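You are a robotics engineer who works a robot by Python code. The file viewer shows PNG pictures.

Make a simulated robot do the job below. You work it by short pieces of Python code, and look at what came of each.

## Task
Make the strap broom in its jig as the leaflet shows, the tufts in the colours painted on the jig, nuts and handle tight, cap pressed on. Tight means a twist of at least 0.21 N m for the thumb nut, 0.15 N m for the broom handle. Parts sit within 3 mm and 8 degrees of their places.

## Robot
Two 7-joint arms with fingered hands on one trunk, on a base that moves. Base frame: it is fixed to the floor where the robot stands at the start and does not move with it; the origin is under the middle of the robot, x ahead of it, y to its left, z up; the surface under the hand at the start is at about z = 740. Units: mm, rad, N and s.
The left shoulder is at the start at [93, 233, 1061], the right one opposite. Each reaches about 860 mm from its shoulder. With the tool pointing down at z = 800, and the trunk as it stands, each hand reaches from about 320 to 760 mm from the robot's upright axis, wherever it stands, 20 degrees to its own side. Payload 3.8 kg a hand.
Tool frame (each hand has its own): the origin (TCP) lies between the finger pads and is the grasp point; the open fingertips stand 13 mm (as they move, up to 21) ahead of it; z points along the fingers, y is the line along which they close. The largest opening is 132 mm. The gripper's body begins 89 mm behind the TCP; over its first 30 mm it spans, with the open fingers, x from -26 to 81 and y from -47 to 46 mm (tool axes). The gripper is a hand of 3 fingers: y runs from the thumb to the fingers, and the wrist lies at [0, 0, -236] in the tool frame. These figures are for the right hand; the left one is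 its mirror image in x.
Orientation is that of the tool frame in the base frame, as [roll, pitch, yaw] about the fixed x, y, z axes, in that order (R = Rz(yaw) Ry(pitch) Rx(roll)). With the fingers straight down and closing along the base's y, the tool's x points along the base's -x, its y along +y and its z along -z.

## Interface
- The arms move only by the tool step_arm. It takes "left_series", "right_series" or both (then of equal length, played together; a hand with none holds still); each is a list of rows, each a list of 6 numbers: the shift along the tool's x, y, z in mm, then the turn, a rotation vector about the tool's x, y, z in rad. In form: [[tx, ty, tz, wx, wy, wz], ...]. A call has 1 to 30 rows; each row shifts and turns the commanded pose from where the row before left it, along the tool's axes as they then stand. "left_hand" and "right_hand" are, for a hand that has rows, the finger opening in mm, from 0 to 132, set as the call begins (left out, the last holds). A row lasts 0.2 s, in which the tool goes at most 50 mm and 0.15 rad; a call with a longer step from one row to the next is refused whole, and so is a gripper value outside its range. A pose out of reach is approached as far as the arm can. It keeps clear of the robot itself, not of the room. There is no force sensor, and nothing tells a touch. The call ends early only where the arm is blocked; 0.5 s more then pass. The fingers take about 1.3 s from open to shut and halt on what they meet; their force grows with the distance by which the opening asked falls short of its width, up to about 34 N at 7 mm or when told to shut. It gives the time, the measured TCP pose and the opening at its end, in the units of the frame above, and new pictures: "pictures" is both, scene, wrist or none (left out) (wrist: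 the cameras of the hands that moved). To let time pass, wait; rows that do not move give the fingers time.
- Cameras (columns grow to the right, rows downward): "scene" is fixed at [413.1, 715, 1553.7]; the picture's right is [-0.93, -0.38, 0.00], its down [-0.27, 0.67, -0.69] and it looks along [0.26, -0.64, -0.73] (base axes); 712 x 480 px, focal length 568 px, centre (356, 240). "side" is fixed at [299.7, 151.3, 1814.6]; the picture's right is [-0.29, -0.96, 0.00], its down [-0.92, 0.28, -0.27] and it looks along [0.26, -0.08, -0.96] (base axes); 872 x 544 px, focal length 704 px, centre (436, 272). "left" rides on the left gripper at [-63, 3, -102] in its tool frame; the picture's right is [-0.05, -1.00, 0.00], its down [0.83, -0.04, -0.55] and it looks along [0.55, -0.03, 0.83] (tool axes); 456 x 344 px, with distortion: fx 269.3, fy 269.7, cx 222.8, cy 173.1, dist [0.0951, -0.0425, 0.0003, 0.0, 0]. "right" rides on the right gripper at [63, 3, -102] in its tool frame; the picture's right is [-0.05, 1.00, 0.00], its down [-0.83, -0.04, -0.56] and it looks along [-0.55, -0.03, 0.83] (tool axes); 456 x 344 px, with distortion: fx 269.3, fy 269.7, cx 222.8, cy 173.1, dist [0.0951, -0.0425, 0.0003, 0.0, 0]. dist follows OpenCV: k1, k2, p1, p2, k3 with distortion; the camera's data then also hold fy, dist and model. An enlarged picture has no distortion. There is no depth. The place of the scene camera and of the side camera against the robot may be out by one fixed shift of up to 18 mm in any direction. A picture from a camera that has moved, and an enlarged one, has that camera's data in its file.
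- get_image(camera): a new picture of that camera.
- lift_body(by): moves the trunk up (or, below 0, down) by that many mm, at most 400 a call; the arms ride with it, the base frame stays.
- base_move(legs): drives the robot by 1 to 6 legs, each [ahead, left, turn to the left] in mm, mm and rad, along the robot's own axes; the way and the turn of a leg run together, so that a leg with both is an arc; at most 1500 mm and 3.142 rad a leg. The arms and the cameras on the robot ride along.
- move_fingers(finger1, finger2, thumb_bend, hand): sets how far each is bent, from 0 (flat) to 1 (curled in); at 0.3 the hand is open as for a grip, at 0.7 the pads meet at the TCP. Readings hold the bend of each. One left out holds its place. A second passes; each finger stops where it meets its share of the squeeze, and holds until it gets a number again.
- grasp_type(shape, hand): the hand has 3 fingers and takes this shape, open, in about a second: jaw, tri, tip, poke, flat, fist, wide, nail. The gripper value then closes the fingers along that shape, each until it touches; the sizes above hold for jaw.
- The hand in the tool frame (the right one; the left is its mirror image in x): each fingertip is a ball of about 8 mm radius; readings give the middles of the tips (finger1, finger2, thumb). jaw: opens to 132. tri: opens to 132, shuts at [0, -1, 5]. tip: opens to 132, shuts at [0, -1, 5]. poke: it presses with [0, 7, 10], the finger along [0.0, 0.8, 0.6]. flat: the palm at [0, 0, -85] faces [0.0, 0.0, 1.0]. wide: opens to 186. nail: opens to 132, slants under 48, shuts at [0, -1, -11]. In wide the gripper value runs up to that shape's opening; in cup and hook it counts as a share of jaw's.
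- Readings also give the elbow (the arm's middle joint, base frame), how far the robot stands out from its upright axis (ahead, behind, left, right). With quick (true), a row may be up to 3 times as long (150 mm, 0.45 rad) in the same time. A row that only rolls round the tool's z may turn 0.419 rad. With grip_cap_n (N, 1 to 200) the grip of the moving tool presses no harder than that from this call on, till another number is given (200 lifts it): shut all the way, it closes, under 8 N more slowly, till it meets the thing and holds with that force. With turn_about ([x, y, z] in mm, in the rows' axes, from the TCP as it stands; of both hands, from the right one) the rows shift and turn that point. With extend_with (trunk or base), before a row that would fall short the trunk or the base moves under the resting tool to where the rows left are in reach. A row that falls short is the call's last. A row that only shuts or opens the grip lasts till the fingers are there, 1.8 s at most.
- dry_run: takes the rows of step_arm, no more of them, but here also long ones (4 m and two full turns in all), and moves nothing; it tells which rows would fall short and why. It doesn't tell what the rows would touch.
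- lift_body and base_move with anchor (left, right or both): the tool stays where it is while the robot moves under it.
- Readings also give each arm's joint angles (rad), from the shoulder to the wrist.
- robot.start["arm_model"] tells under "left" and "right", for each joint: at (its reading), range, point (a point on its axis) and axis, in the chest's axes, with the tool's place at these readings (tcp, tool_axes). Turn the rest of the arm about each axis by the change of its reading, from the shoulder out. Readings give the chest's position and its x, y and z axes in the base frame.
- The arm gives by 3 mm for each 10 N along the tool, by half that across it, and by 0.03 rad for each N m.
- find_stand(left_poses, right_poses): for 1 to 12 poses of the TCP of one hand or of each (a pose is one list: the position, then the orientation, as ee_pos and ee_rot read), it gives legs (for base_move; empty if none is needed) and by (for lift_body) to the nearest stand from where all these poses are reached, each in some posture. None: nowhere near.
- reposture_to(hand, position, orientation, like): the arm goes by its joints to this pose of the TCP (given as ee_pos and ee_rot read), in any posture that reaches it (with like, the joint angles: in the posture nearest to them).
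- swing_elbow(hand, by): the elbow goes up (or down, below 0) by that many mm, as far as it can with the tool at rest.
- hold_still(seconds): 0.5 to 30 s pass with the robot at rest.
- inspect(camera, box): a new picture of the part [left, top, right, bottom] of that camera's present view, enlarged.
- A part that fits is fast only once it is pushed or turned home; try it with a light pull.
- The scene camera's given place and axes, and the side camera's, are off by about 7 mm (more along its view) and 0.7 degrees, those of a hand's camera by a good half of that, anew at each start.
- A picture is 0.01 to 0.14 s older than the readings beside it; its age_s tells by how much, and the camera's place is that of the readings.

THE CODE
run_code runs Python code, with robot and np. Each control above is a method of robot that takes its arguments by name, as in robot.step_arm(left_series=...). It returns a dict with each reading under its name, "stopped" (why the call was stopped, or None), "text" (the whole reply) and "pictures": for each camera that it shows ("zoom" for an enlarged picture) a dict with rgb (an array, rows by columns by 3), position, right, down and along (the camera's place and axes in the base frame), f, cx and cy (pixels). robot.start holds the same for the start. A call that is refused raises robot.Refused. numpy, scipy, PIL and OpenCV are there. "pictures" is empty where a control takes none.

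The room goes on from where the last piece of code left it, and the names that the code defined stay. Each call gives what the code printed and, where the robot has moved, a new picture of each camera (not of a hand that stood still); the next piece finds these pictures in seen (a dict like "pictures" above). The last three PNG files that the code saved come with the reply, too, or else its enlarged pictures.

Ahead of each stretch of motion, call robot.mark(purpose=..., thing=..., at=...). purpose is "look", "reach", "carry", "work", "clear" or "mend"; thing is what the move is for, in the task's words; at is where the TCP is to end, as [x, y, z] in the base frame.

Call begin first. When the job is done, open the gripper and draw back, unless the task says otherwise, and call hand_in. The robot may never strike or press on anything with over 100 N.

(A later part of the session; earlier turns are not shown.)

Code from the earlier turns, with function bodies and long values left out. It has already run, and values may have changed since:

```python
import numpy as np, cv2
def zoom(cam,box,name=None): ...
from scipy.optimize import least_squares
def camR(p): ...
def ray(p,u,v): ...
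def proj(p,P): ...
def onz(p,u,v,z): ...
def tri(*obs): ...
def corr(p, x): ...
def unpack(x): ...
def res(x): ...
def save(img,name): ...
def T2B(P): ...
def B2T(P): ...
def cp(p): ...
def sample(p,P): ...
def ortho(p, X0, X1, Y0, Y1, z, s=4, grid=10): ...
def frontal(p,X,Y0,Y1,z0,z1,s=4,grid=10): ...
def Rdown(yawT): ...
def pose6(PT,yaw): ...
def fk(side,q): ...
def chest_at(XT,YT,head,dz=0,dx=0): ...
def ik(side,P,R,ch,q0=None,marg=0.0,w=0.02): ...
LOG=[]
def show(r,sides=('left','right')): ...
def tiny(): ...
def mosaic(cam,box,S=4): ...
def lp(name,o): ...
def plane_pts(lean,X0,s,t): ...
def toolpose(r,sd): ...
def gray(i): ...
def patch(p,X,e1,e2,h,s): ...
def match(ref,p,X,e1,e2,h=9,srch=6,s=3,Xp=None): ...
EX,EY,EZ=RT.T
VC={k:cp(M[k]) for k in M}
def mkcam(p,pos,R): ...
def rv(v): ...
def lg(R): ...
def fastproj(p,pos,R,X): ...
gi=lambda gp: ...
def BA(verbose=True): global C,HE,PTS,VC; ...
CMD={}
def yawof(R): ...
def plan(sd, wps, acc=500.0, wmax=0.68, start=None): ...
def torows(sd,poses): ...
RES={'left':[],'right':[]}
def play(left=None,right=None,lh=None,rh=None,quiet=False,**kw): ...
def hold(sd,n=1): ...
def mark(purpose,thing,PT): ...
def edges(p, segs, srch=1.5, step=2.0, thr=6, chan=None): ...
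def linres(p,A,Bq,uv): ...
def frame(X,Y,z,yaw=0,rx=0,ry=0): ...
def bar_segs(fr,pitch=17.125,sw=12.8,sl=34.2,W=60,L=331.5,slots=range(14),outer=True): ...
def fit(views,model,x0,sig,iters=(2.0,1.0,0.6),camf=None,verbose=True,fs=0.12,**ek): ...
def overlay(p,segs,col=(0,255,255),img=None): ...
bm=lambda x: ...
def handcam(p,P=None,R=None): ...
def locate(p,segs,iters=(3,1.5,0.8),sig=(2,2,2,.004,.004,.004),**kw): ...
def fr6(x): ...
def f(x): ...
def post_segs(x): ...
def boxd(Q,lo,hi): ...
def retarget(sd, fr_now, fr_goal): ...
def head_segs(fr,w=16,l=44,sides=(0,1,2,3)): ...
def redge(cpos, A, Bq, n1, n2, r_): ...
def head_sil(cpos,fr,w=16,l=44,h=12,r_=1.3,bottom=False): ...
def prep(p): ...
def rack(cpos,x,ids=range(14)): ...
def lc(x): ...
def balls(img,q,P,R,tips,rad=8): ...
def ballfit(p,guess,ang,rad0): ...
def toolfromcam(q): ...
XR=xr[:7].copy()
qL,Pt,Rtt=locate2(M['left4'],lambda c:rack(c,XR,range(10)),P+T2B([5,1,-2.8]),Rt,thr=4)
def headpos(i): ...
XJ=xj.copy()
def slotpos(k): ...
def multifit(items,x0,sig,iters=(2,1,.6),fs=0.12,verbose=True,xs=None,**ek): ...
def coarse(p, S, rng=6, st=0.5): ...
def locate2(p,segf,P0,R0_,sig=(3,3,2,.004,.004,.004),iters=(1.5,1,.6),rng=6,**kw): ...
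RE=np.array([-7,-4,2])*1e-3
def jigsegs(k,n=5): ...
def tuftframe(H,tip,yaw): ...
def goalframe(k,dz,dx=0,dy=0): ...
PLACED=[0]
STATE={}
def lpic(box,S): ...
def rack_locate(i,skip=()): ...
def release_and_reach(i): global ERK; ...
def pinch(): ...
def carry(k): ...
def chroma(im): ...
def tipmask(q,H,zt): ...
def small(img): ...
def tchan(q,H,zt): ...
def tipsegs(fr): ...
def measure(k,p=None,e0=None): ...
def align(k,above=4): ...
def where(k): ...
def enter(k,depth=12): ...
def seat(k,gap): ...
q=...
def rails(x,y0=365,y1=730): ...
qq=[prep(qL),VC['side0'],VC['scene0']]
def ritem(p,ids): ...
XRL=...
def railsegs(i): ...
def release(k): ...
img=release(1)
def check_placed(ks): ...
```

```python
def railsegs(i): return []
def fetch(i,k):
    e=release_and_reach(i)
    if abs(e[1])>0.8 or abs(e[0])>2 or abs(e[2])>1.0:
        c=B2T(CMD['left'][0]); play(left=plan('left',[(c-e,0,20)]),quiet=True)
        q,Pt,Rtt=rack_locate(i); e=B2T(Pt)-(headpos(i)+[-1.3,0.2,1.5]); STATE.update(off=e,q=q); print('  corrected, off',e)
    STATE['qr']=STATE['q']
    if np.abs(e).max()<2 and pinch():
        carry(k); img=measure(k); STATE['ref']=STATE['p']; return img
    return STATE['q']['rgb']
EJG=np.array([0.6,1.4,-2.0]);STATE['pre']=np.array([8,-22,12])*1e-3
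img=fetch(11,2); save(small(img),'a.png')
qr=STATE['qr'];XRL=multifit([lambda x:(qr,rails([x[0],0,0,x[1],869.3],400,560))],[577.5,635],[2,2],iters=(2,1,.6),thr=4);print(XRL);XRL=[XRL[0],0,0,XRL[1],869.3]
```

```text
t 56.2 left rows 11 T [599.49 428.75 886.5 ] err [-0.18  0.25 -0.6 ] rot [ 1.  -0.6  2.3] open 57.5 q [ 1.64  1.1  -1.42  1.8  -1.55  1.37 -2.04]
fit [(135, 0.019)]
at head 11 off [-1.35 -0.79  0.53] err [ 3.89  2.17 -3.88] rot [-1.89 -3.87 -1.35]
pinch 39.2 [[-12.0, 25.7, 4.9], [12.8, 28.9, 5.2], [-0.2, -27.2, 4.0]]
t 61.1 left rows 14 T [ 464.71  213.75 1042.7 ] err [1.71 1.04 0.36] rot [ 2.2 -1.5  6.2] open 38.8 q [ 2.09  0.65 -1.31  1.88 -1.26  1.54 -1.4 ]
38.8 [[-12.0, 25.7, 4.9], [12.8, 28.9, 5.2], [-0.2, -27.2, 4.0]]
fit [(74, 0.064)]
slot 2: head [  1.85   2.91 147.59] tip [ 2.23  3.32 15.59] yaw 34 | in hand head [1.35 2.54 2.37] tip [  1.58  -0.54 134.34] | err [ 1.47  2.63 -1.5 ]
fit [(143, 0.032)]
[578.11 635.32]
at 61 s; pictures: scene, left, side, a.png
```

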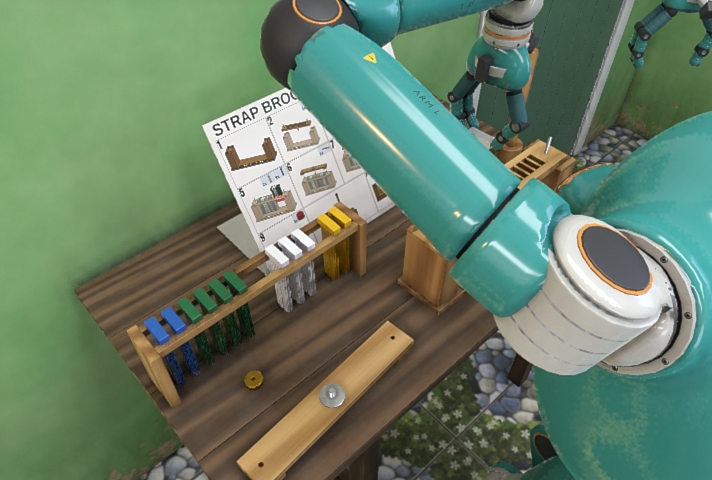

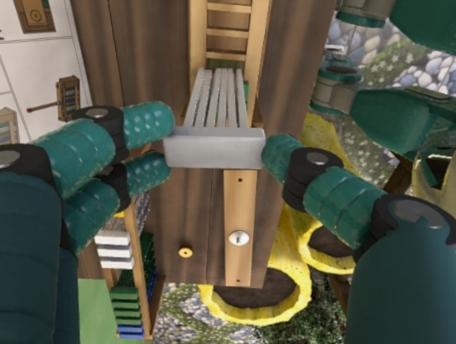

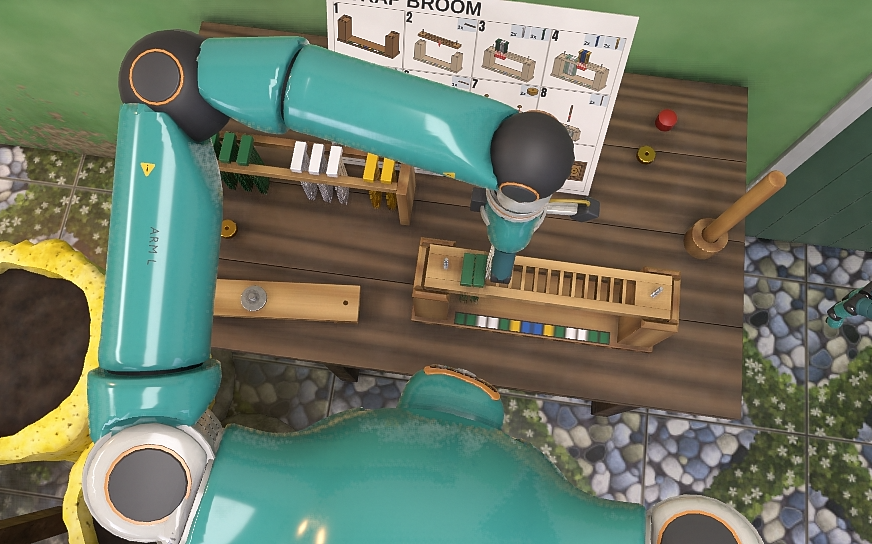

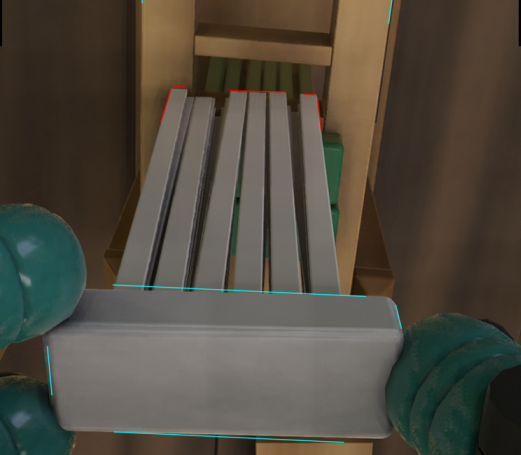

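```python
def place(k):
    mark('carry',STATE['name']+' tuft',slotpos(k)+[0,0,24])
    a,Ra=retarget('left',STATE['now'],goalframe(k,120+3.5,-0.3,0.1)); c=B2T(CMD['left'][0]); STATE['Ra']=Ra
    mid=np.r_[a[:2],a[2]+0.55*(c[2]-a[2])]
    play(left=plan('left',[(mid,Ra,45,3),(a,Ra,35)]),quiet=True); q=where(k)
    if STATE['shift']>0.5: return False,q['rgb']
    t=STATE['tipoff']
    if abs(t[0]+0.2)>1.0 or abs(t[1]-0.15)>0.5:
        if abs(t[0])>2.5 or abs(t[1])>1.5: return False,q['rgb']
        q=enter(k,8)
        if STATE['shift']>0.5: return False,q['rgb']
        first=[]
    else:
        c=B2T(CMD['left'][0]); first=[(c+[(-0.2-t[0])*.7,(0.15-t[1])*.7,-t[2]-8],Ra,40,3)]
    c=B2T(CMD['left'][0]);H=STATE['headoff']
    b=c+[-H[0]*.8-0.2,(-0.3-H[1])*.8,12+9.5-H[2]]
    play(left=plan('left',first+[(b+[0,0,12],Ra,120,4),(b,Ra,45)]),quiet=True); q=where(k)
    if STATE['headoff'][2]>24.5 or np.abs(STATE['headoff'][:2]).max()>1.8: return False,q['rgb']
    return True,release(k)
def pad(im,h):
    o=np.zeros((h,im.shape[1],3),np.uint8);o[:min(h,len(im))]=im[:h];return o
def cycle(k,inext):
    ok,img=place(k); a=cv2.resize(img[150:550],None,fx=.8,fy=.8,interpolation=cv2.INTER_AREA)
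    if not ok: print('HALTED'); save(img,'a.png'); return
    if inext is None: save(a,'a.png'); return
    b=small(fetch(inext,k+1)); save(np.hstack([pad(a,455),pad(b,455)]),'a.png')
EJG=np.array([1.3,2.3,-1.7]);STATE['pre']=np.array([5,-20,-3])*1e-3;ERK=np.array([4.0,2.1,-3.9])
def railsegs(i): return rails(XRL,headpos(i)[1]-40,min(730,headpos(i)[1]+130))
cycle(2,10)
```

```text
slot 2: tip [-0.65 -0.43  3.15] head [ -0.61  -0.38 135.15] err [ 1.25  2.09 -1.86] shift [(0.0, 0.0, 0.97), (0.0, 0.0, 0.98)]
  slot 2: tip [-0.73 -0.28 -7.32] head [ -0.69  -0.26 124.68] err [ 0.71  1.68 -1.19] shift [(0.0, 0.0, 0.97), (0.0, 0.0, 0.97)]
  slot 2: tip [  -0.46   -0.63 -110.27] head [-0.39 -0.68 21.73] err [ 0.66  1.29 -0.95] shift [(0.0, 0.0, 0.67), (0.0, 0.15, 0.96)]
t 68.5 left rows 12 T [600.19 457.14 884.8 ] err [-0.77  1.62 -1.8 ] rot [-3.  -0.6  4.3] open 57.7 q [ 1.67  1.17 -1.49  1.81 -1.51  1.32 -2.1 ]
fit [(254, 0.047)]
at head 10 off [ 0.21  1.33 -0.51] err [ 4.21  3.43 -4.41] rot [-8.24 -2.09  2.66]
fit [(252, 0.048)]
  corrected, off [-0.19 -0.07  0.01]
pinch 40.8 [[-12.0, 30.2, 5.1], [12.6, 30.0, 4.8], [0.4, -27.0, 4.3]]
t 73.7 left rows 15 T [ 463.69  194.05 1041.5 ] err [ 1.44 -0.67 -0.54] rot [-2.  -1.6  0.3] open 38.8 q [ 2.15  0.61 -1.36  1.83 -1.23  1.49 -1.42]
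38.8 [[-12.0, 26.3, 4.8], [11.0, 28.8, 4.9], [0.4, -27.0, 4.3]]
fit [(74, 0.087)]
slot 3: head [ -0.42  -0.41 146.49] tip [ 0.35 -3.6  14.49] yaw 8 | in hand head [0.67 2.18 1.71] tip [ -2.28  -0.17 133.7 ] | err [ 0.26  0.93 -2.95]
at 74 s; pictures: scene, left, side, a.png
```

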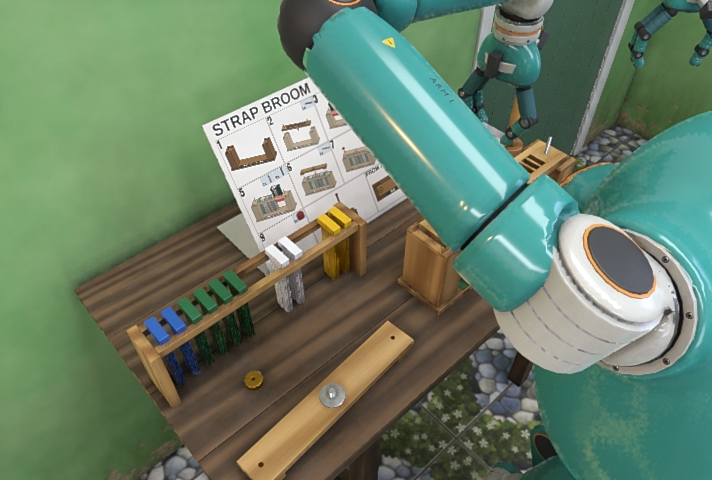

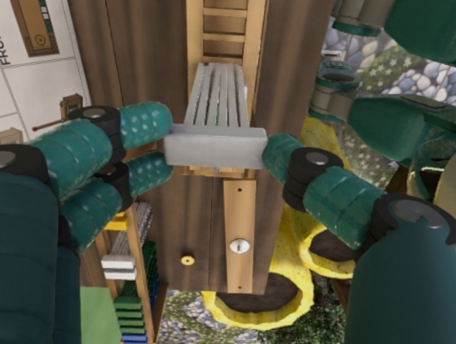

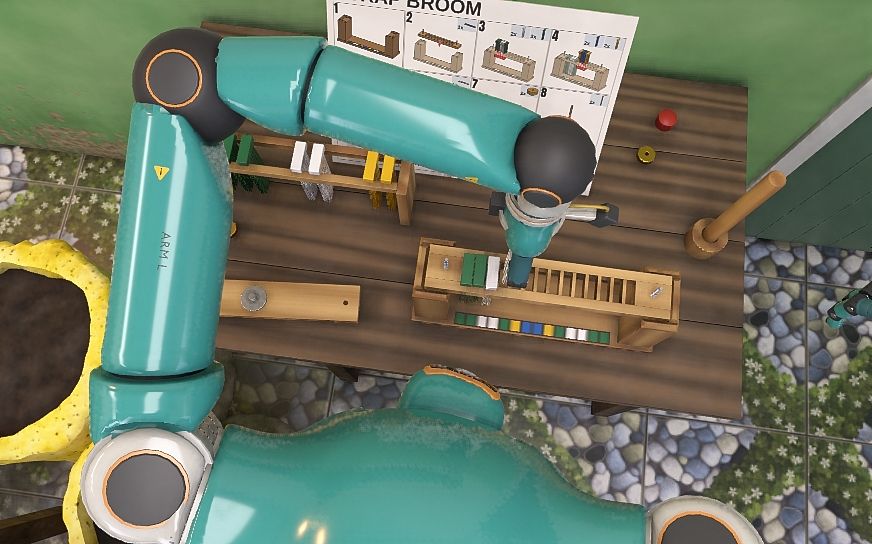

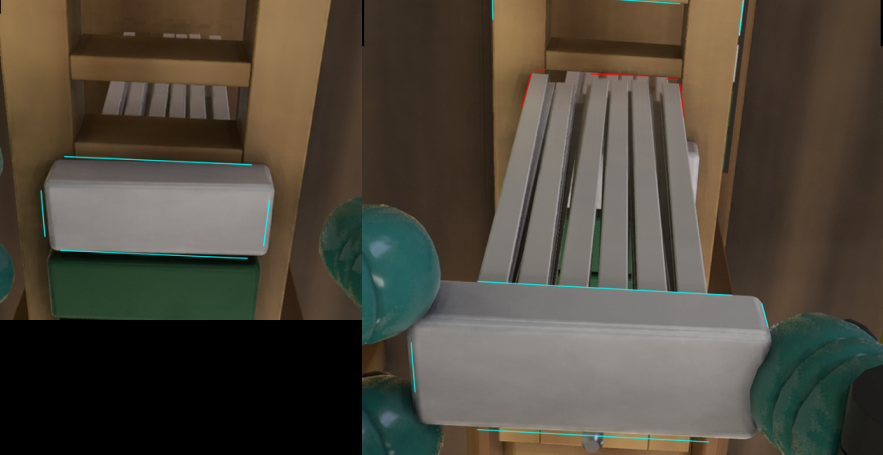

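```python
save(cv2.resize(STATE['img'][260:380,220:480],None,fx=3,fy=3,interpolation=cv2.INTER_CUBIC),'a.png')
```

```text
at 74 s; pictures: a.png
```

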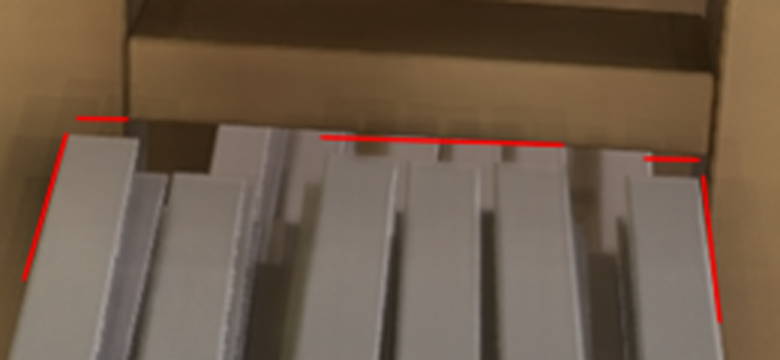

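```python
ORDER=['green','green','white','white','green','yellow','blue','blue','yellow','green','white','white','green','green']
def measure(k,p=None,e0=None):
    p=p or lpic([150,0,300,180],5)
    q,Pt,Rtt=locate2(p,lambda c:jigsegs(k),CMD['left'][0]+T2B(EJG if e0 is None else e0),rv(T2B(RE))@CMD['left'][1],thr=4,rng=4,verbose=False)
    H0=B2T(Pt+Rtt@[0,2.2,STATE['dz']])
    def hs(x):
        o,R=fr6(x);ex,ey,ez=R.T;P=lambda a,b,z=0:o+a*ex+b*ey+z*ez;cp_=q['position']
        S=[redge(cp_,P(-16,8.0),P(14,8.0),ey,ez,1.5),redge(cp_,P(-18,-8.0,-11.6),P(15,-8.0,-11.6),-ey,-ez,1.5)]
        S.append((P(21.75,-4,-1),P(21.75,3,-1),ex,0))
        S.append((P(-21.8,-7.6,-3),P(-21.8,-7.6,-10),-ex,0))
        return q,[s_ for s_ in S if s_ is not None]
    hx=multifit([hs],[*H0,0,0,0],[2,2,.3,.05,.005,.005],iters=(2.5,1.5,.8),thr=3,verbose=False,step=1.0)
    H=hx[:3];zt=H[2]-132
    tc=tchan(q,H,zt);qc=dict(q);qc['_g']=tc
    fr=lambda x:tuftframe(H,np.array([x[0],x[1],zt]),hx[3])
    same=k>0 and ORDER[k-1]==ORDER[k]
    def ts(x):
        S=tipsegs(fr(x)); return [S[0]]*6+S[3:] if same else S
    d=coarse(qc,ts(H[:2]),7,0.5)
    tx=multifit([lambda x:(qc,ts(x))],H[:2]+d[:2],[3,3],iters=(1.5,1.0),thr=8,step=1.0)
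    tip=np.r_[tx,zt];now=fr(tx);sp=slotpos(k)
    print(f"slot {k}: head {H-sp} tip {tip-sp} yaw {1000*(hx[3]-XJ[3]):.0f} | in hand head {Rtt.T@(T2B(H)-Pt)} tip {Rtt.T@(T2B(tip)-Pt)} | err {B2T(Pt-CMD['left'][0])}")
    img=overlay(q,jigsegs(k,3)+hs(hx)[1]);img=overlay(q,tipsegs(now),(255,0,0),img)
    STATE.update(now=now,err=B2T(Pt-CMD['left'][0]),img=img,p=p,tipin=Rtt.T@(T2B(tip)-Pt),headin=Rtt.T@(T2B(H)-Pt),tipoff=tip-sp)
    return img
def small(img):
    a=cv2.resize(img[200:850],None,fx=.5,fy=.5,interpolation=cv2.INTER_AREA)
    y=int(np.clip(proj(STATE['p'] and handcam(STATE['p']),toolpose(STATE['p']['r'],'left')[0]+toolpose(STATE['p']['r'],'left')[1]@STATE['tipin'])[0,1]-60,0,700))
    b=cv2.resize(img[y-20:y+80,220:500],(a.shape[1],130),interpolation=cv2.INTER_CUBIC) if y>=20 else np.zeros((130,a.shape[1],3),np.uint8)
    return np.vstack([b,a])
img=measure(3,STATE['p']); b0=small(img)
if abs(STATE['tipoff'][1]+2.6)<0.4:
    ERK=np.array([5.2,3.0,-4.4]);EJG=np.array([0.8,1.5,-2.3])
    cycle(3,5)
else: save(b0,'a.png')
```

```text
fit [(68, 0.064)]
slot 3: head [ -0.3   -0.77 146.65] tip [ 0.32 -2.84 14.65] yaw 10 | in hand head [0.31 2.3  1.56] tip [ -1.52  -0.2  133.54] | err [ 0.26  0.93 -2.95]
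  slot 3: tip [ 1.6  -0.09  5.23] head [  1.5   -0.08 137.25] err [ 2.06  0.79 -1.19] shift [(0.0, 0.15, 0.96), (-0.15, 0.0, 0.99)]
  slot 3: tip [-1.73  0.88 -9.08] head [ -1.71   0.82 122.93] err [ 0.65  1.5  -2.27] shift [(2.1, 2.4, 0.33), (2.4, 2.25, -0.08)]
HALTED
at 76 s; pictures: scene, left, side, a.png
```

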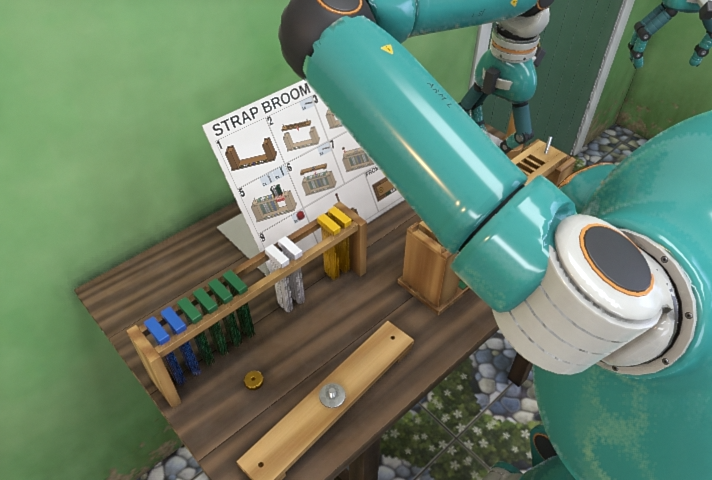

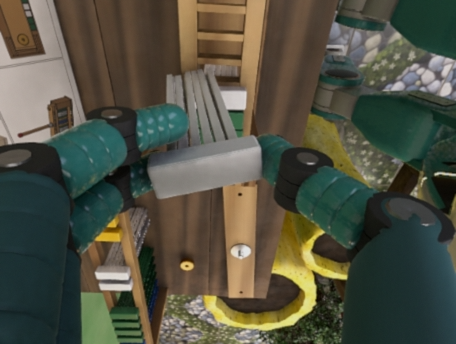

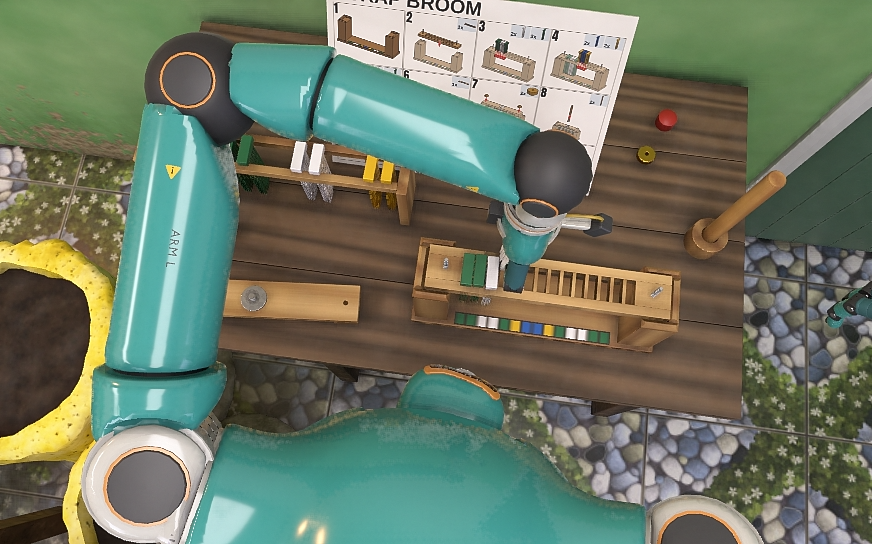

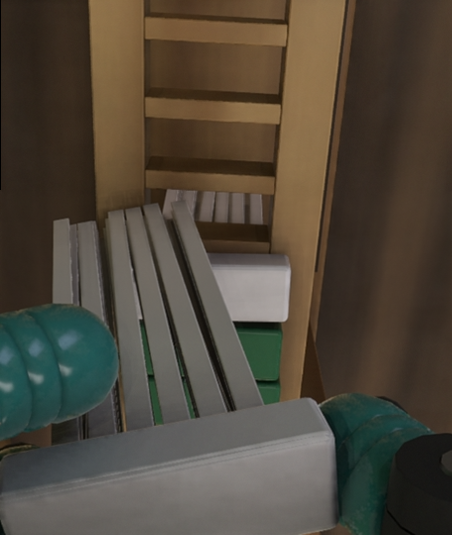

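```python
r=LOG[-1];print(r['left_opening'],r['left_fingertips'],r['left_bend'],r['t'])
pl=lpic([60,20,340,260],3);pl['r']=r
ps=cp(mosaic('scene',[440,80,560,190],6));pd=cp(mosaic('side',[450,215,580,310],6))
save(pl['rgb'],'a.png');save(ps['rgb'],'b.png');save(pd['rgb'],'c.png')
```

```text
34.0 [[-11.9, 20.4, 4.3], [11.7, 27.0, 4.0], [-0.2, -21.2, 3.8]] [0.63, 0.59, 0.6] 75.6
at 76 s; pictures: a.png, b.png, c.png
```

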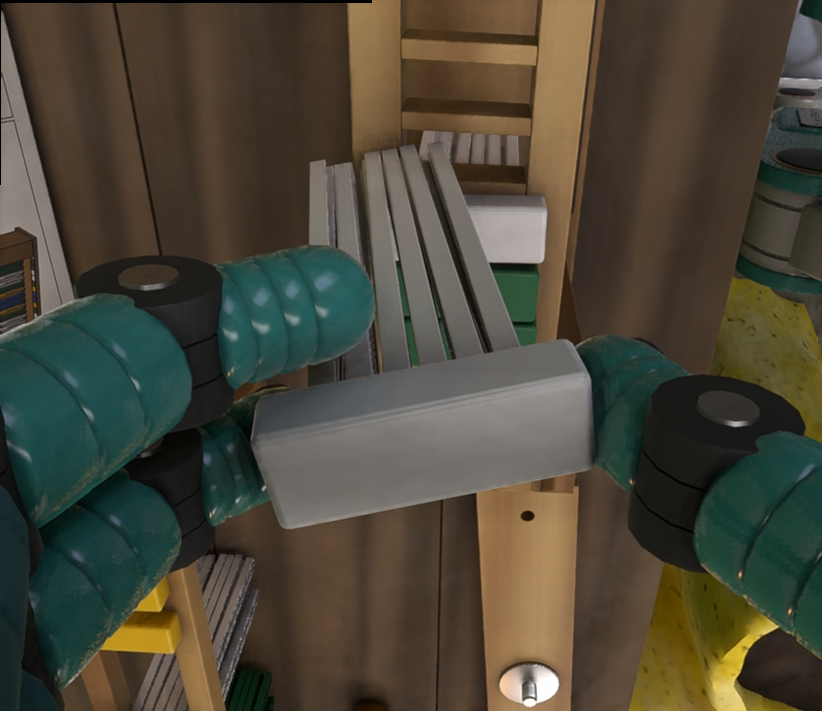

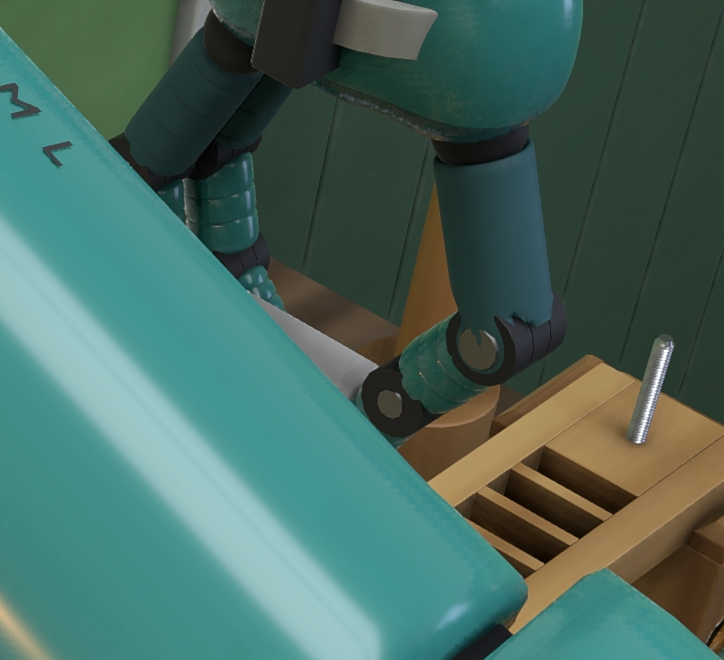

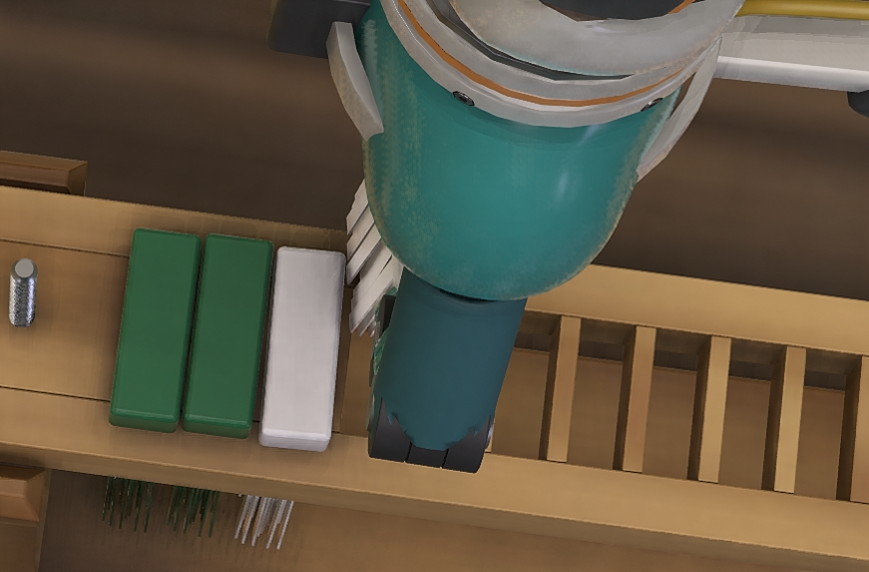

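```python
q,Pt,Rtt=locate2(pl,lambda c:jigsegs(3),CMD['left'][0]+T2B(STATE['err']),rv(T2B(RE))@CMD['left'][1],thr=4,rng=3)
print('tcp',B2T(Pt)-slotpos(3))
pts=[((21.5,-7.5,-.5),(254,441)),((-21.5,-7.5,-.5),(588,374)),((21.5,7.5,-.5),(285,527)),((-21.5,7.5,-.5),(593,467)),((21.5,-7.5,-11.2),(261,399)),((-21.5,-7.5,-11.2),(570,341)),
     ((18.9,-5.9,-132),(309,161)),((-16.2,-5.5,-132),(440,142)),((5.5,-5.4,-132),(364,153)),((-9.1,-5.8,-132),(415,145))]
def f(x):
    o,R=fr6(x);return np.concatenate([proj(q,o+R@np.array(X))[0]-uv for X,uv in pts])
so=least_squares(f,[*(slotpos(3)+[0,4,130]),.2,0,-.15]);xt=so.x;print(xt[:3]-slotpos(3),np.degrees(xt[3:]),so.fun.round(1))
o,R=fr6(xt)
for c in([15,5,-134],[15,-5,-134],[-15,5,-134],[-15,-5,-134]): print(c,B2T(o+R@c)-slotpos(3))
tips=np.array(r['left_fingertips'])@Rtt.T+Pt;print('tips in tuft frame',(tips-o)@R)
def boxs(o,R,lo,hi):
    import itertools
    Cn=np.array(list(itertools.product(*zip(lo,hi))),float);return [(o+R@Cn[i],o+R@Cn[j]) for i in range(8) for j in range(i) if (Cn[i]!=Cn[j]).sum()==1]
S=boxs(o,R,(-22,-8,-11.6),(22,8,0))+boxs(o,R,(-16.5,-5.5,-132),(18,5.5,-11.6))
save(np.hstack([overlay(pd,S)[100:460,250:600],overlay(ps,S)[200:560,180:530]]),'a.png')
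```

```text
fit [(51, 0.044)]
tcp [ -4.09   0.57 124.45]
[  0.15   2.93 136.64] [10.19 -1.49 -8.87] [ 0.3 -1.2 -0.4  2.3  1.6  1.8  0.4  2.  -0.  -2.5 -1.7 -2.6  0.3  1.4  2.4 -1.9 -3.4  2.2  0.5 -1.3]
[15, 5, -134] [34.79 10.79  6.47]
[15, -5, -134] [36.56  0.95  6.73]
[-15, 5, -134] [5.64 5.43 1.84]
[-15, -5, -134] [ 7.41 -4.41  2.1 ]
tips in tuft frame [[ 10.56 -16.63 -18.55]
 [ 21.54   5.28 -18.92]
 [-27.58   2.68 -12.22]]
at 76 s; pictures: a.png
```

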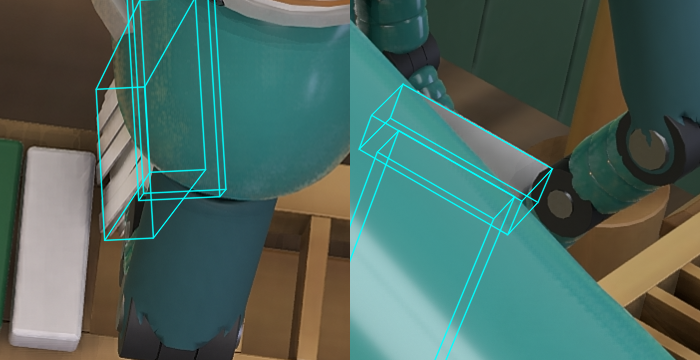

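```python
L_=[x for x in LOG if 'left_joint angles' in x][-len(RES['left']):]
for x,e in list(zip(L_,RES['left']))[2:]:
    print(x['t'],B2T(x['left_ee_pos']).round(0),e.round(1),(np.array(x['left_joint angles'])*1000).astype(int),np.array(x['chest position']))
```

```text
31.5 [603. 535. 886.] [ 1.  -0.3 -0.7 -6.   0.6  2.3] [ 1377  1300 -1152  1794 -1590  1443 -2283] [ 216.9  185.  1155.9]
35.0 [ 460.  245. 1051.] [-0.9 -1.3 -1.2 -4.   0.6  2.3] [ 1991   733 -1152  1965 -1267  1660 -1389] [ 218.4  184.  1153.3]
36.4 [ 465.  248. 1024.] [ 1.5  0.3 -1.1 -7.6 -2.  -1.5] [ 1963   733 -1210  2004 -1344  1611 -1370] [ 219.   183.4 1154.1]
37.4 [ 465.  248. 1005.] [ 2.3  1.6  0.1 -7.6 -2.  -0.5] [ 1932   723 -1234  2021 -1386  1588 -1356] [ 219.2  183.5 1154.1]
39.1 [462. 246. 906.] [ 1.   0.5 -0.4 -6.5 -4.   0.5] [ 1775   661 -1370  2045 -1616  1480 -1319] [ 219.1  183.6 1154.1]
40.3 [462. 246. 906.] [ 1.3  0.3  0.  -7.5 -3.  -0.5] [ 1775   661 -1370  2047 -1618  1478 -1319] [ 219.1  183.4 1154.1]
43.6 [600. 562. 886.] [ 0.4  1.2 -0.9 -6.  -1.6  1.3] [ 1470  1382 -1304  1794 -1529  1356 -2347] [ 218.   183.6 1154.5]
45.1 [601. 562. 886.] [ 0.8  1.3 -0.4 -6.  -3.6  3.3] [ 1470  1384 -1302  1794 -1529  1354 -2349] [ 218.1  183.5 1154.5]
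48.8 [ 463.  231. 1041.] [-0.1  1.4 -0.9 -3.  -0.6  2.3] [ 2025   693 -1236  1929 -1281  1595 -1400] [ 218.3  184.7 1156.6]
49.7 [ 463.  230. 1028.] [ 0.9 -0.4 -1.7 -3.9 -7.6  3.5] [ 2056   675 -1281  1939 -1297  1587 -1361] [ 220.1  183.8 1153.3]
50.6 [ 462.  230. 1014.] [ 1.4 -0.8 -0.6 -3.9 -6.7  6.5] [ 2029   668 -1299  1955 -1326  1566 -1347] [ 220.1  183.8 1153.3]
52.3 [463. 231. 916.] [ 2.8  1.1  0.5 -3.9 -7.6  3.5] [ 1876   609 -1428  1984 -1543  1452 -1306] [ 220.   183.8 1153.3]
53.6 [463. 231. 916.] [ 2.8  1.1  0.5 -2.9 -9.6  3.4] [ 1876   609 -1428  1986 -1545  1452 -1306] [ 220.   183.9 1153.3]
56.2 [599. 429. 886.] [-0.2  0.3 -0.6  1.  -0.6  2.3] [ 1644  1096 -1419  1798 -1546  1368 -2039] [ 218.3  185.8 1155.5]
57.7 [599. 429. 887.] [-0.4  0.3 -0.3  1.  -1.6 -0.7] [ 1644  1098 -1419  1799 -1546  1368 -2037] [ 218.2  185.8 1155.5]
61.1 [ 465.  214. 1043.] [ 1.7  1.   0.4  2.2 -1.5  6.2] [ 2094   654 -1307  1883 -1260  1545 -1395] [ 217.5  184.6 1155.8]
61.9 [ 462.  210. 1030.] [ 1.6 -0.3 -0.6 -2.8  2.6  1.7] [ 2072   642 -1312  1894 -1283  1527 -1417] [ 217.6  184.6 1155.8]
62.7 [ 462.  212. 1019.] [ 1.1  1.1 -0.2 -2.8  2.6  1.7] [ 2054   639 -1325  1904 -1304  1511 -1410] [ 217.5  184.6 1155.8]
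64.3 [462. 210. 917.] [ 0.4 -0.7  1.  -2.8  2.6  1.7] [ 1923   578 -1475  1939 -1508  1372 -1356] [ 219.5  183.6 1153.7]
65.5 [462. 210. 917.] [ 0.1 -0.9  1.3 -2.8  2.6  1.7] [ 1923   578 -1475  1941 -1508  1372 -1356] [ 219.4  183.5 1153.7]
68.5 [600. 457. 885.] [-0.8  1.6 -1.8 -3.  -0.6  4.3] [ 1674  1171 -1485  1810 -1515  1316 -2098] [ 219.3  183.6 1153.9]
68.9 [601. 456. 886.] [-0.2  1.4 -1.  -1.  -0.6  2.3] [ 1676  1169 -1485  1812 -1515  1318 -2094] [ 219.2  183.6 1153.9]
70.2 [602. 455. 886.] [ 1.6  1.1 -1.4 -3.  -1.6  2.3] [ 1677  1169 -1485  1810 -1515  1318 -2094] [ 219.5  183.4 1153.9]
73.7 [ 464.  194. 1042.] [ 1.4 -0.7 -0.5 -2.  -1.6  0.3] [ 2147   609 -1363  1834 -1232  1491 -1421] [ 217.2  186.  1156. ]
74.5 [ 465.  195. 1032.] [ 2.9 -0.   0.7 -6.8 -5.2  4.2] [ 2133   600 -1377  1836 -1248  1485 -1426] [ 217.3  186.1 1156. ]
75.6 [ 461.  196. 1017.] [ 0.2  0.2 -1.1 -2.7 -0.3  3.3] [ 2115   590 -1393  1850 -1269  1470 -1412] [ 217.6  186.  1155.8]
at 76 s; pictures: none, as the robot has not moved
```

```python
mark('mend','white tuft',slotpos(3)+[0,0,135])
a,Ra=retarget('left',fr6(xt),goalframe(3,120+10)); c=B2T(CMD['left'][0]); print(c,a)
r=play(left=plan('left',[(c+[0,0,3],CMD['left'][1],25,2),(a,Ra,30)],wmax=0.22)); print(r['left_fingertips'])
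pl=lpic([110,0,310,240],4)
q,Pt,Rtt=locate2(pl,lambda c:jigsegs(3),CMD['left'][0]+T2B([1.5,1.2,-2]),rv(T2B(RE))@CMD['left'][1],thr=4,rng=4)
print('err',B2T(Pt-CMD['left'][0]))
pd=cp(mosaic('side',[450,215,580,310],6))
save(pl['rgb'],'a.png');save(pd['rgb'][200:500,250:650],'b.png')
```

```text
[ 460.46  195.73 1017.66] [ 458.21  194.   1023.91]
t 77.4 left rows 7 T [ 459.5   194.51 1023.8 ] err [ 1.29  0.51 -0.11] rot [-1.7 -5.9  3.9] open 31.1 q [ 2.06  0.56 -1.34  1.72 -1.16  1.55 -1.69]
[[-11.9, 16.1, 3.6], [11.7, 27.0, 4.0], [-0.2, -21.2, 3.8]]
fit [(101, 0.081)]
err [ 0.98  1.5  -1.91]
at 77 s; pictures: scene, left, side, a.png, b.png
```

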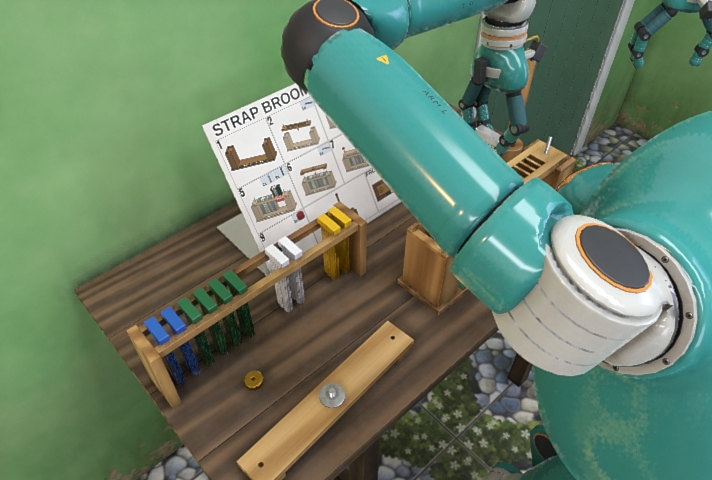

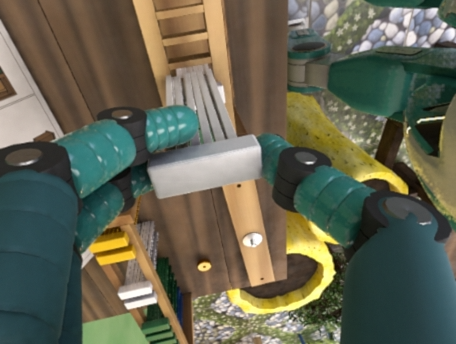

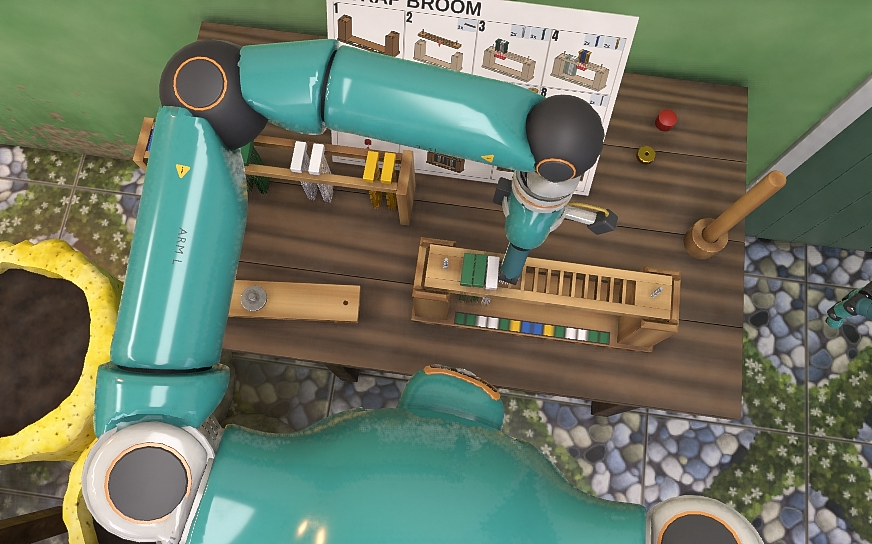

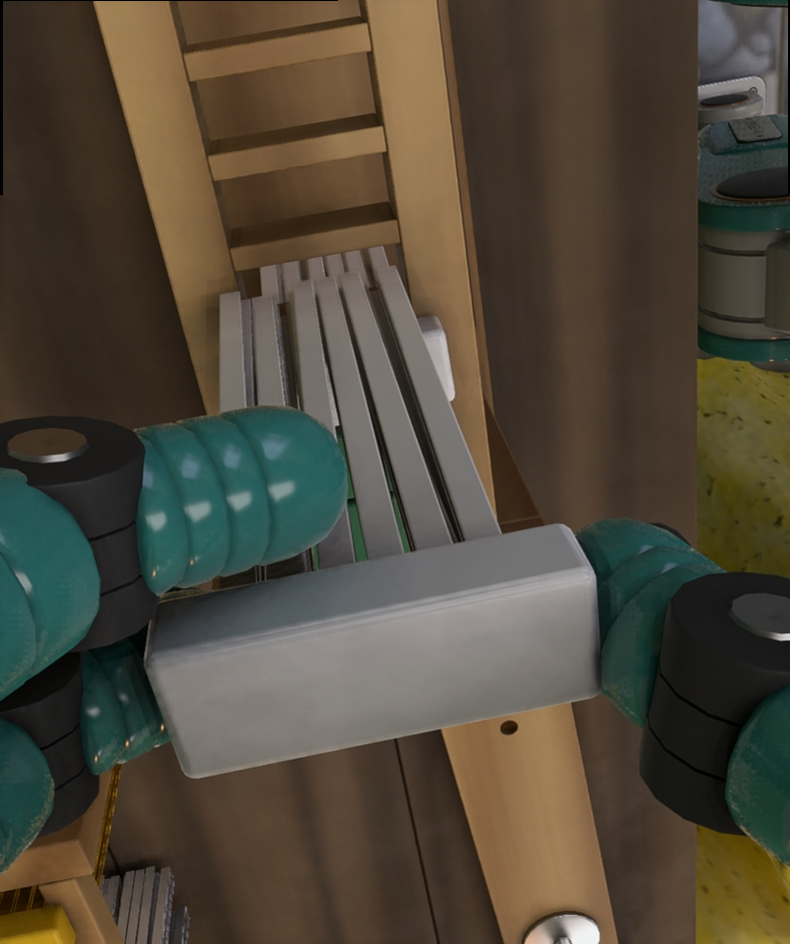

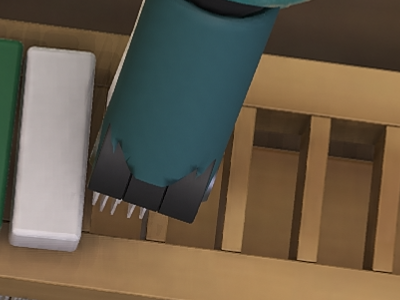

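```python
pts=[((21.5,-7.5,-.5),(147,663)),((-21.5,-7.5,-.5),(594,573)),((21.5,7.5,-.5),(189,776)),((-21.5,7.5,-.5),(600,695)),((21.5,-7.5,-11.2),(157,606)),((-21.5,-7.5,-11.2),(568,525)),
     ((18.9,-5.9,-132),(219,294)),((-16.2,-5.5,-132),(395,264)),((5.5,-5.4,-132),(294,282)),((-9.1,-5.8,-132),(357,273))]
so=least_squares(f,[*(slotpos(3)+[0,0,142]),0,0,0]);xt=so.x;print(xt[:3]-slotpos(3),np.degrees(xt[3:]),so.fun.round(1))
o,R=fr6(xt);tip=B2T(o-132*R[:,2])-slotpos(3);print('tip',tip)
for uv in((345,405),(351,409),(361,413),(378,417),(392,418)): print('side',B2T(onz(pd,*uv,slotpos(3)[2]+tip[2]-1))-slotpos(3))
STATE.update(tipin=Rtt.T@(o-132*R[:,2]-Pt),headin=Rtt.T@(o-Pt),err=B2T(Pt-CMD['left'][0]),ref=pl,Ra=CMD['left'][1],now=(o,R))
tiny()
```

```text
[  0.44  -0.16 142.49] [ 0.03  0.34 -0.34] [ 0.8 -2.6 -1.7  0.4  2.4  3.7  0.8  2.7 -0.5 -2.8 -1.8 -1.2  0.5  0.7  1.7  0.3 -6.2  2.8  3.9 -3.8]
tip [ 1.22  0.61 10.49]
side [-13.08   6.5    9.49]
side [-13.81   5.07   9.49]
side [-14.43   2.76   9.49]
side [-14.83  -1.1    9.49]
side [-14.64  -4.23   9.49]
at 77 s; pictures: a.png
```

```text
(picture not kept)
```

```python
STATE['tipin']=STATE['tipin']+Rtt.T@T2B([0.1,0.25,0])
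def step(k,dx,dy,tz,v=25):
    c=B2T(CMD['left'][0]);t=STATE['tipoff'];Ra=STATE['Ra'];dz=tz-t[2]
    w=[(c+[dx,dy,dz*0.35 if tz>0 else min(0,max(dz*0.35,1.5-t[2]))],Ra,v,1),(c+[dx,dy,dz],Ra,v)]
    play(left=plan('left',w),quiet=True); return where(k)
where(3); t=STATE['tipoff']
q=step(3,-t[0],-t[1],3.0); t=STATE['tipoff']
if abs(t[0])<0.9 and abs(t[1])<0.6: q=step(3,0,0,-3.5)
save(q['rgb'],'a.png')
```

```text
slot 3: tip [ 1.36  0.89 10.49] head [  0.47  -0.16 142.48] err [ 1.02  1.51 -1.91] shift [(0.0, 0.0, 0.99), (0.0, 0.0, 0.99)]
  slot 3: tip [0.06 0.22 3.06] head [ -0.83  -0.83 135.05] err [ 1.08  1.72 -1.85] shift [(0.0, 0.0, 0.97), (0.0, 0.0, 0.99)]
  slot 3: tip [ 0.15  0.29 -3.42] head [ -0.75  -0.76 128.57] err [ 1.16  1.79 -1.77] shift [(0.0, 0.0, 0.96), (0.0, 0.0, 0.99)]
at 79 s; pictures: scene, left, side, a.png
```

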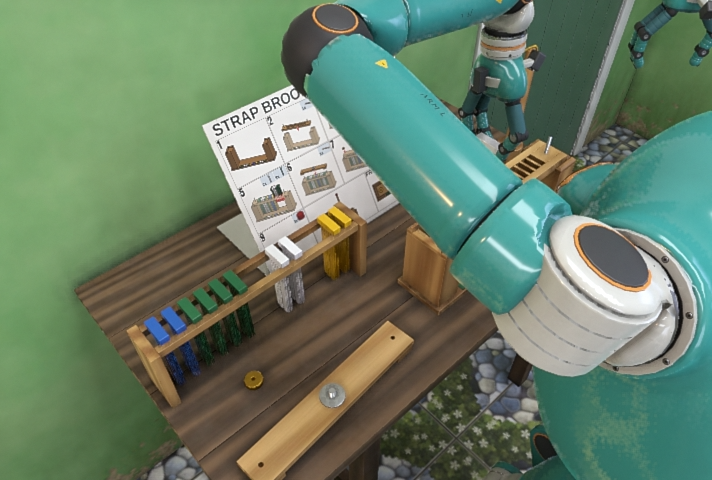

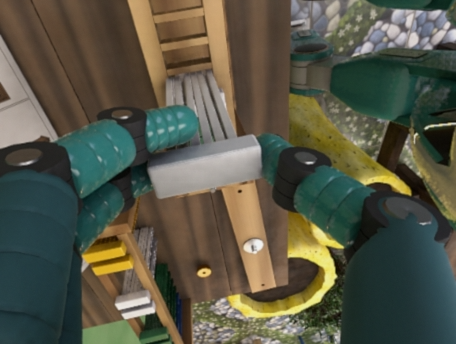

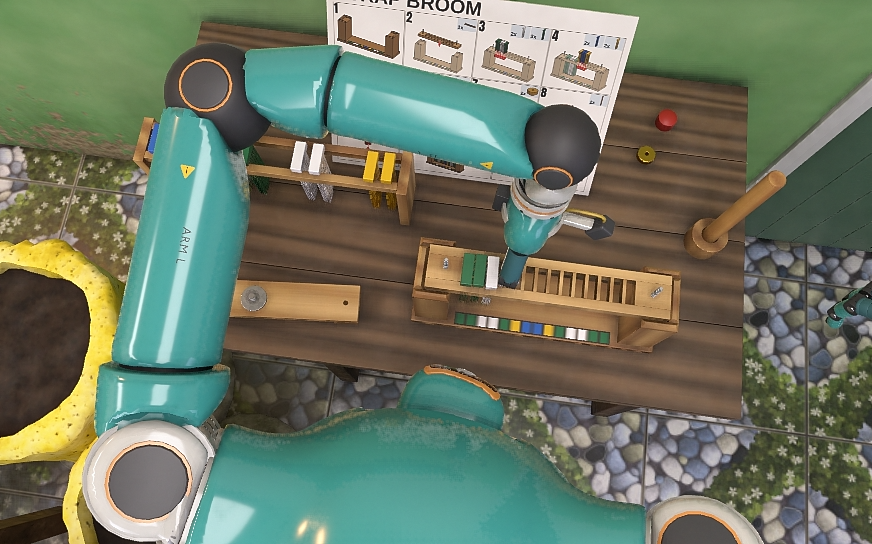

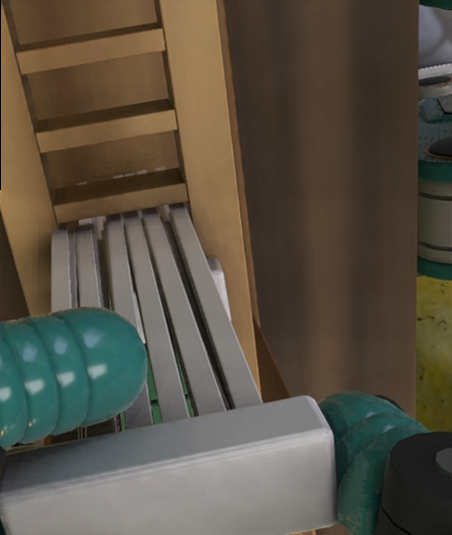

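```python
c=B2T(CMD['left'][0]);H=STATE['headoff'];Ra=STATE['Ra'];b=c+[0.4,0.2,39.5-H[2]]
play(left=plan('left',[(b+[0,0,12],Ra,90,4),(b,Ra,40)]),quiet=True);q=where(3)
img=release(3); save(np.hstack([pad(q['rgb'],600),pad(img,600)]),'a.png')
```

```text
slot 3: tip [  0.52   0.37 -91.92] head [-0.28 -0.59 40.07] err [ 1.22  1.75 -1.19] shift [(0.0, 0.15, 0.56), (0.0, 0.0, 0.96)]
at 82 s; pictures: scene, left, side, a.png
```

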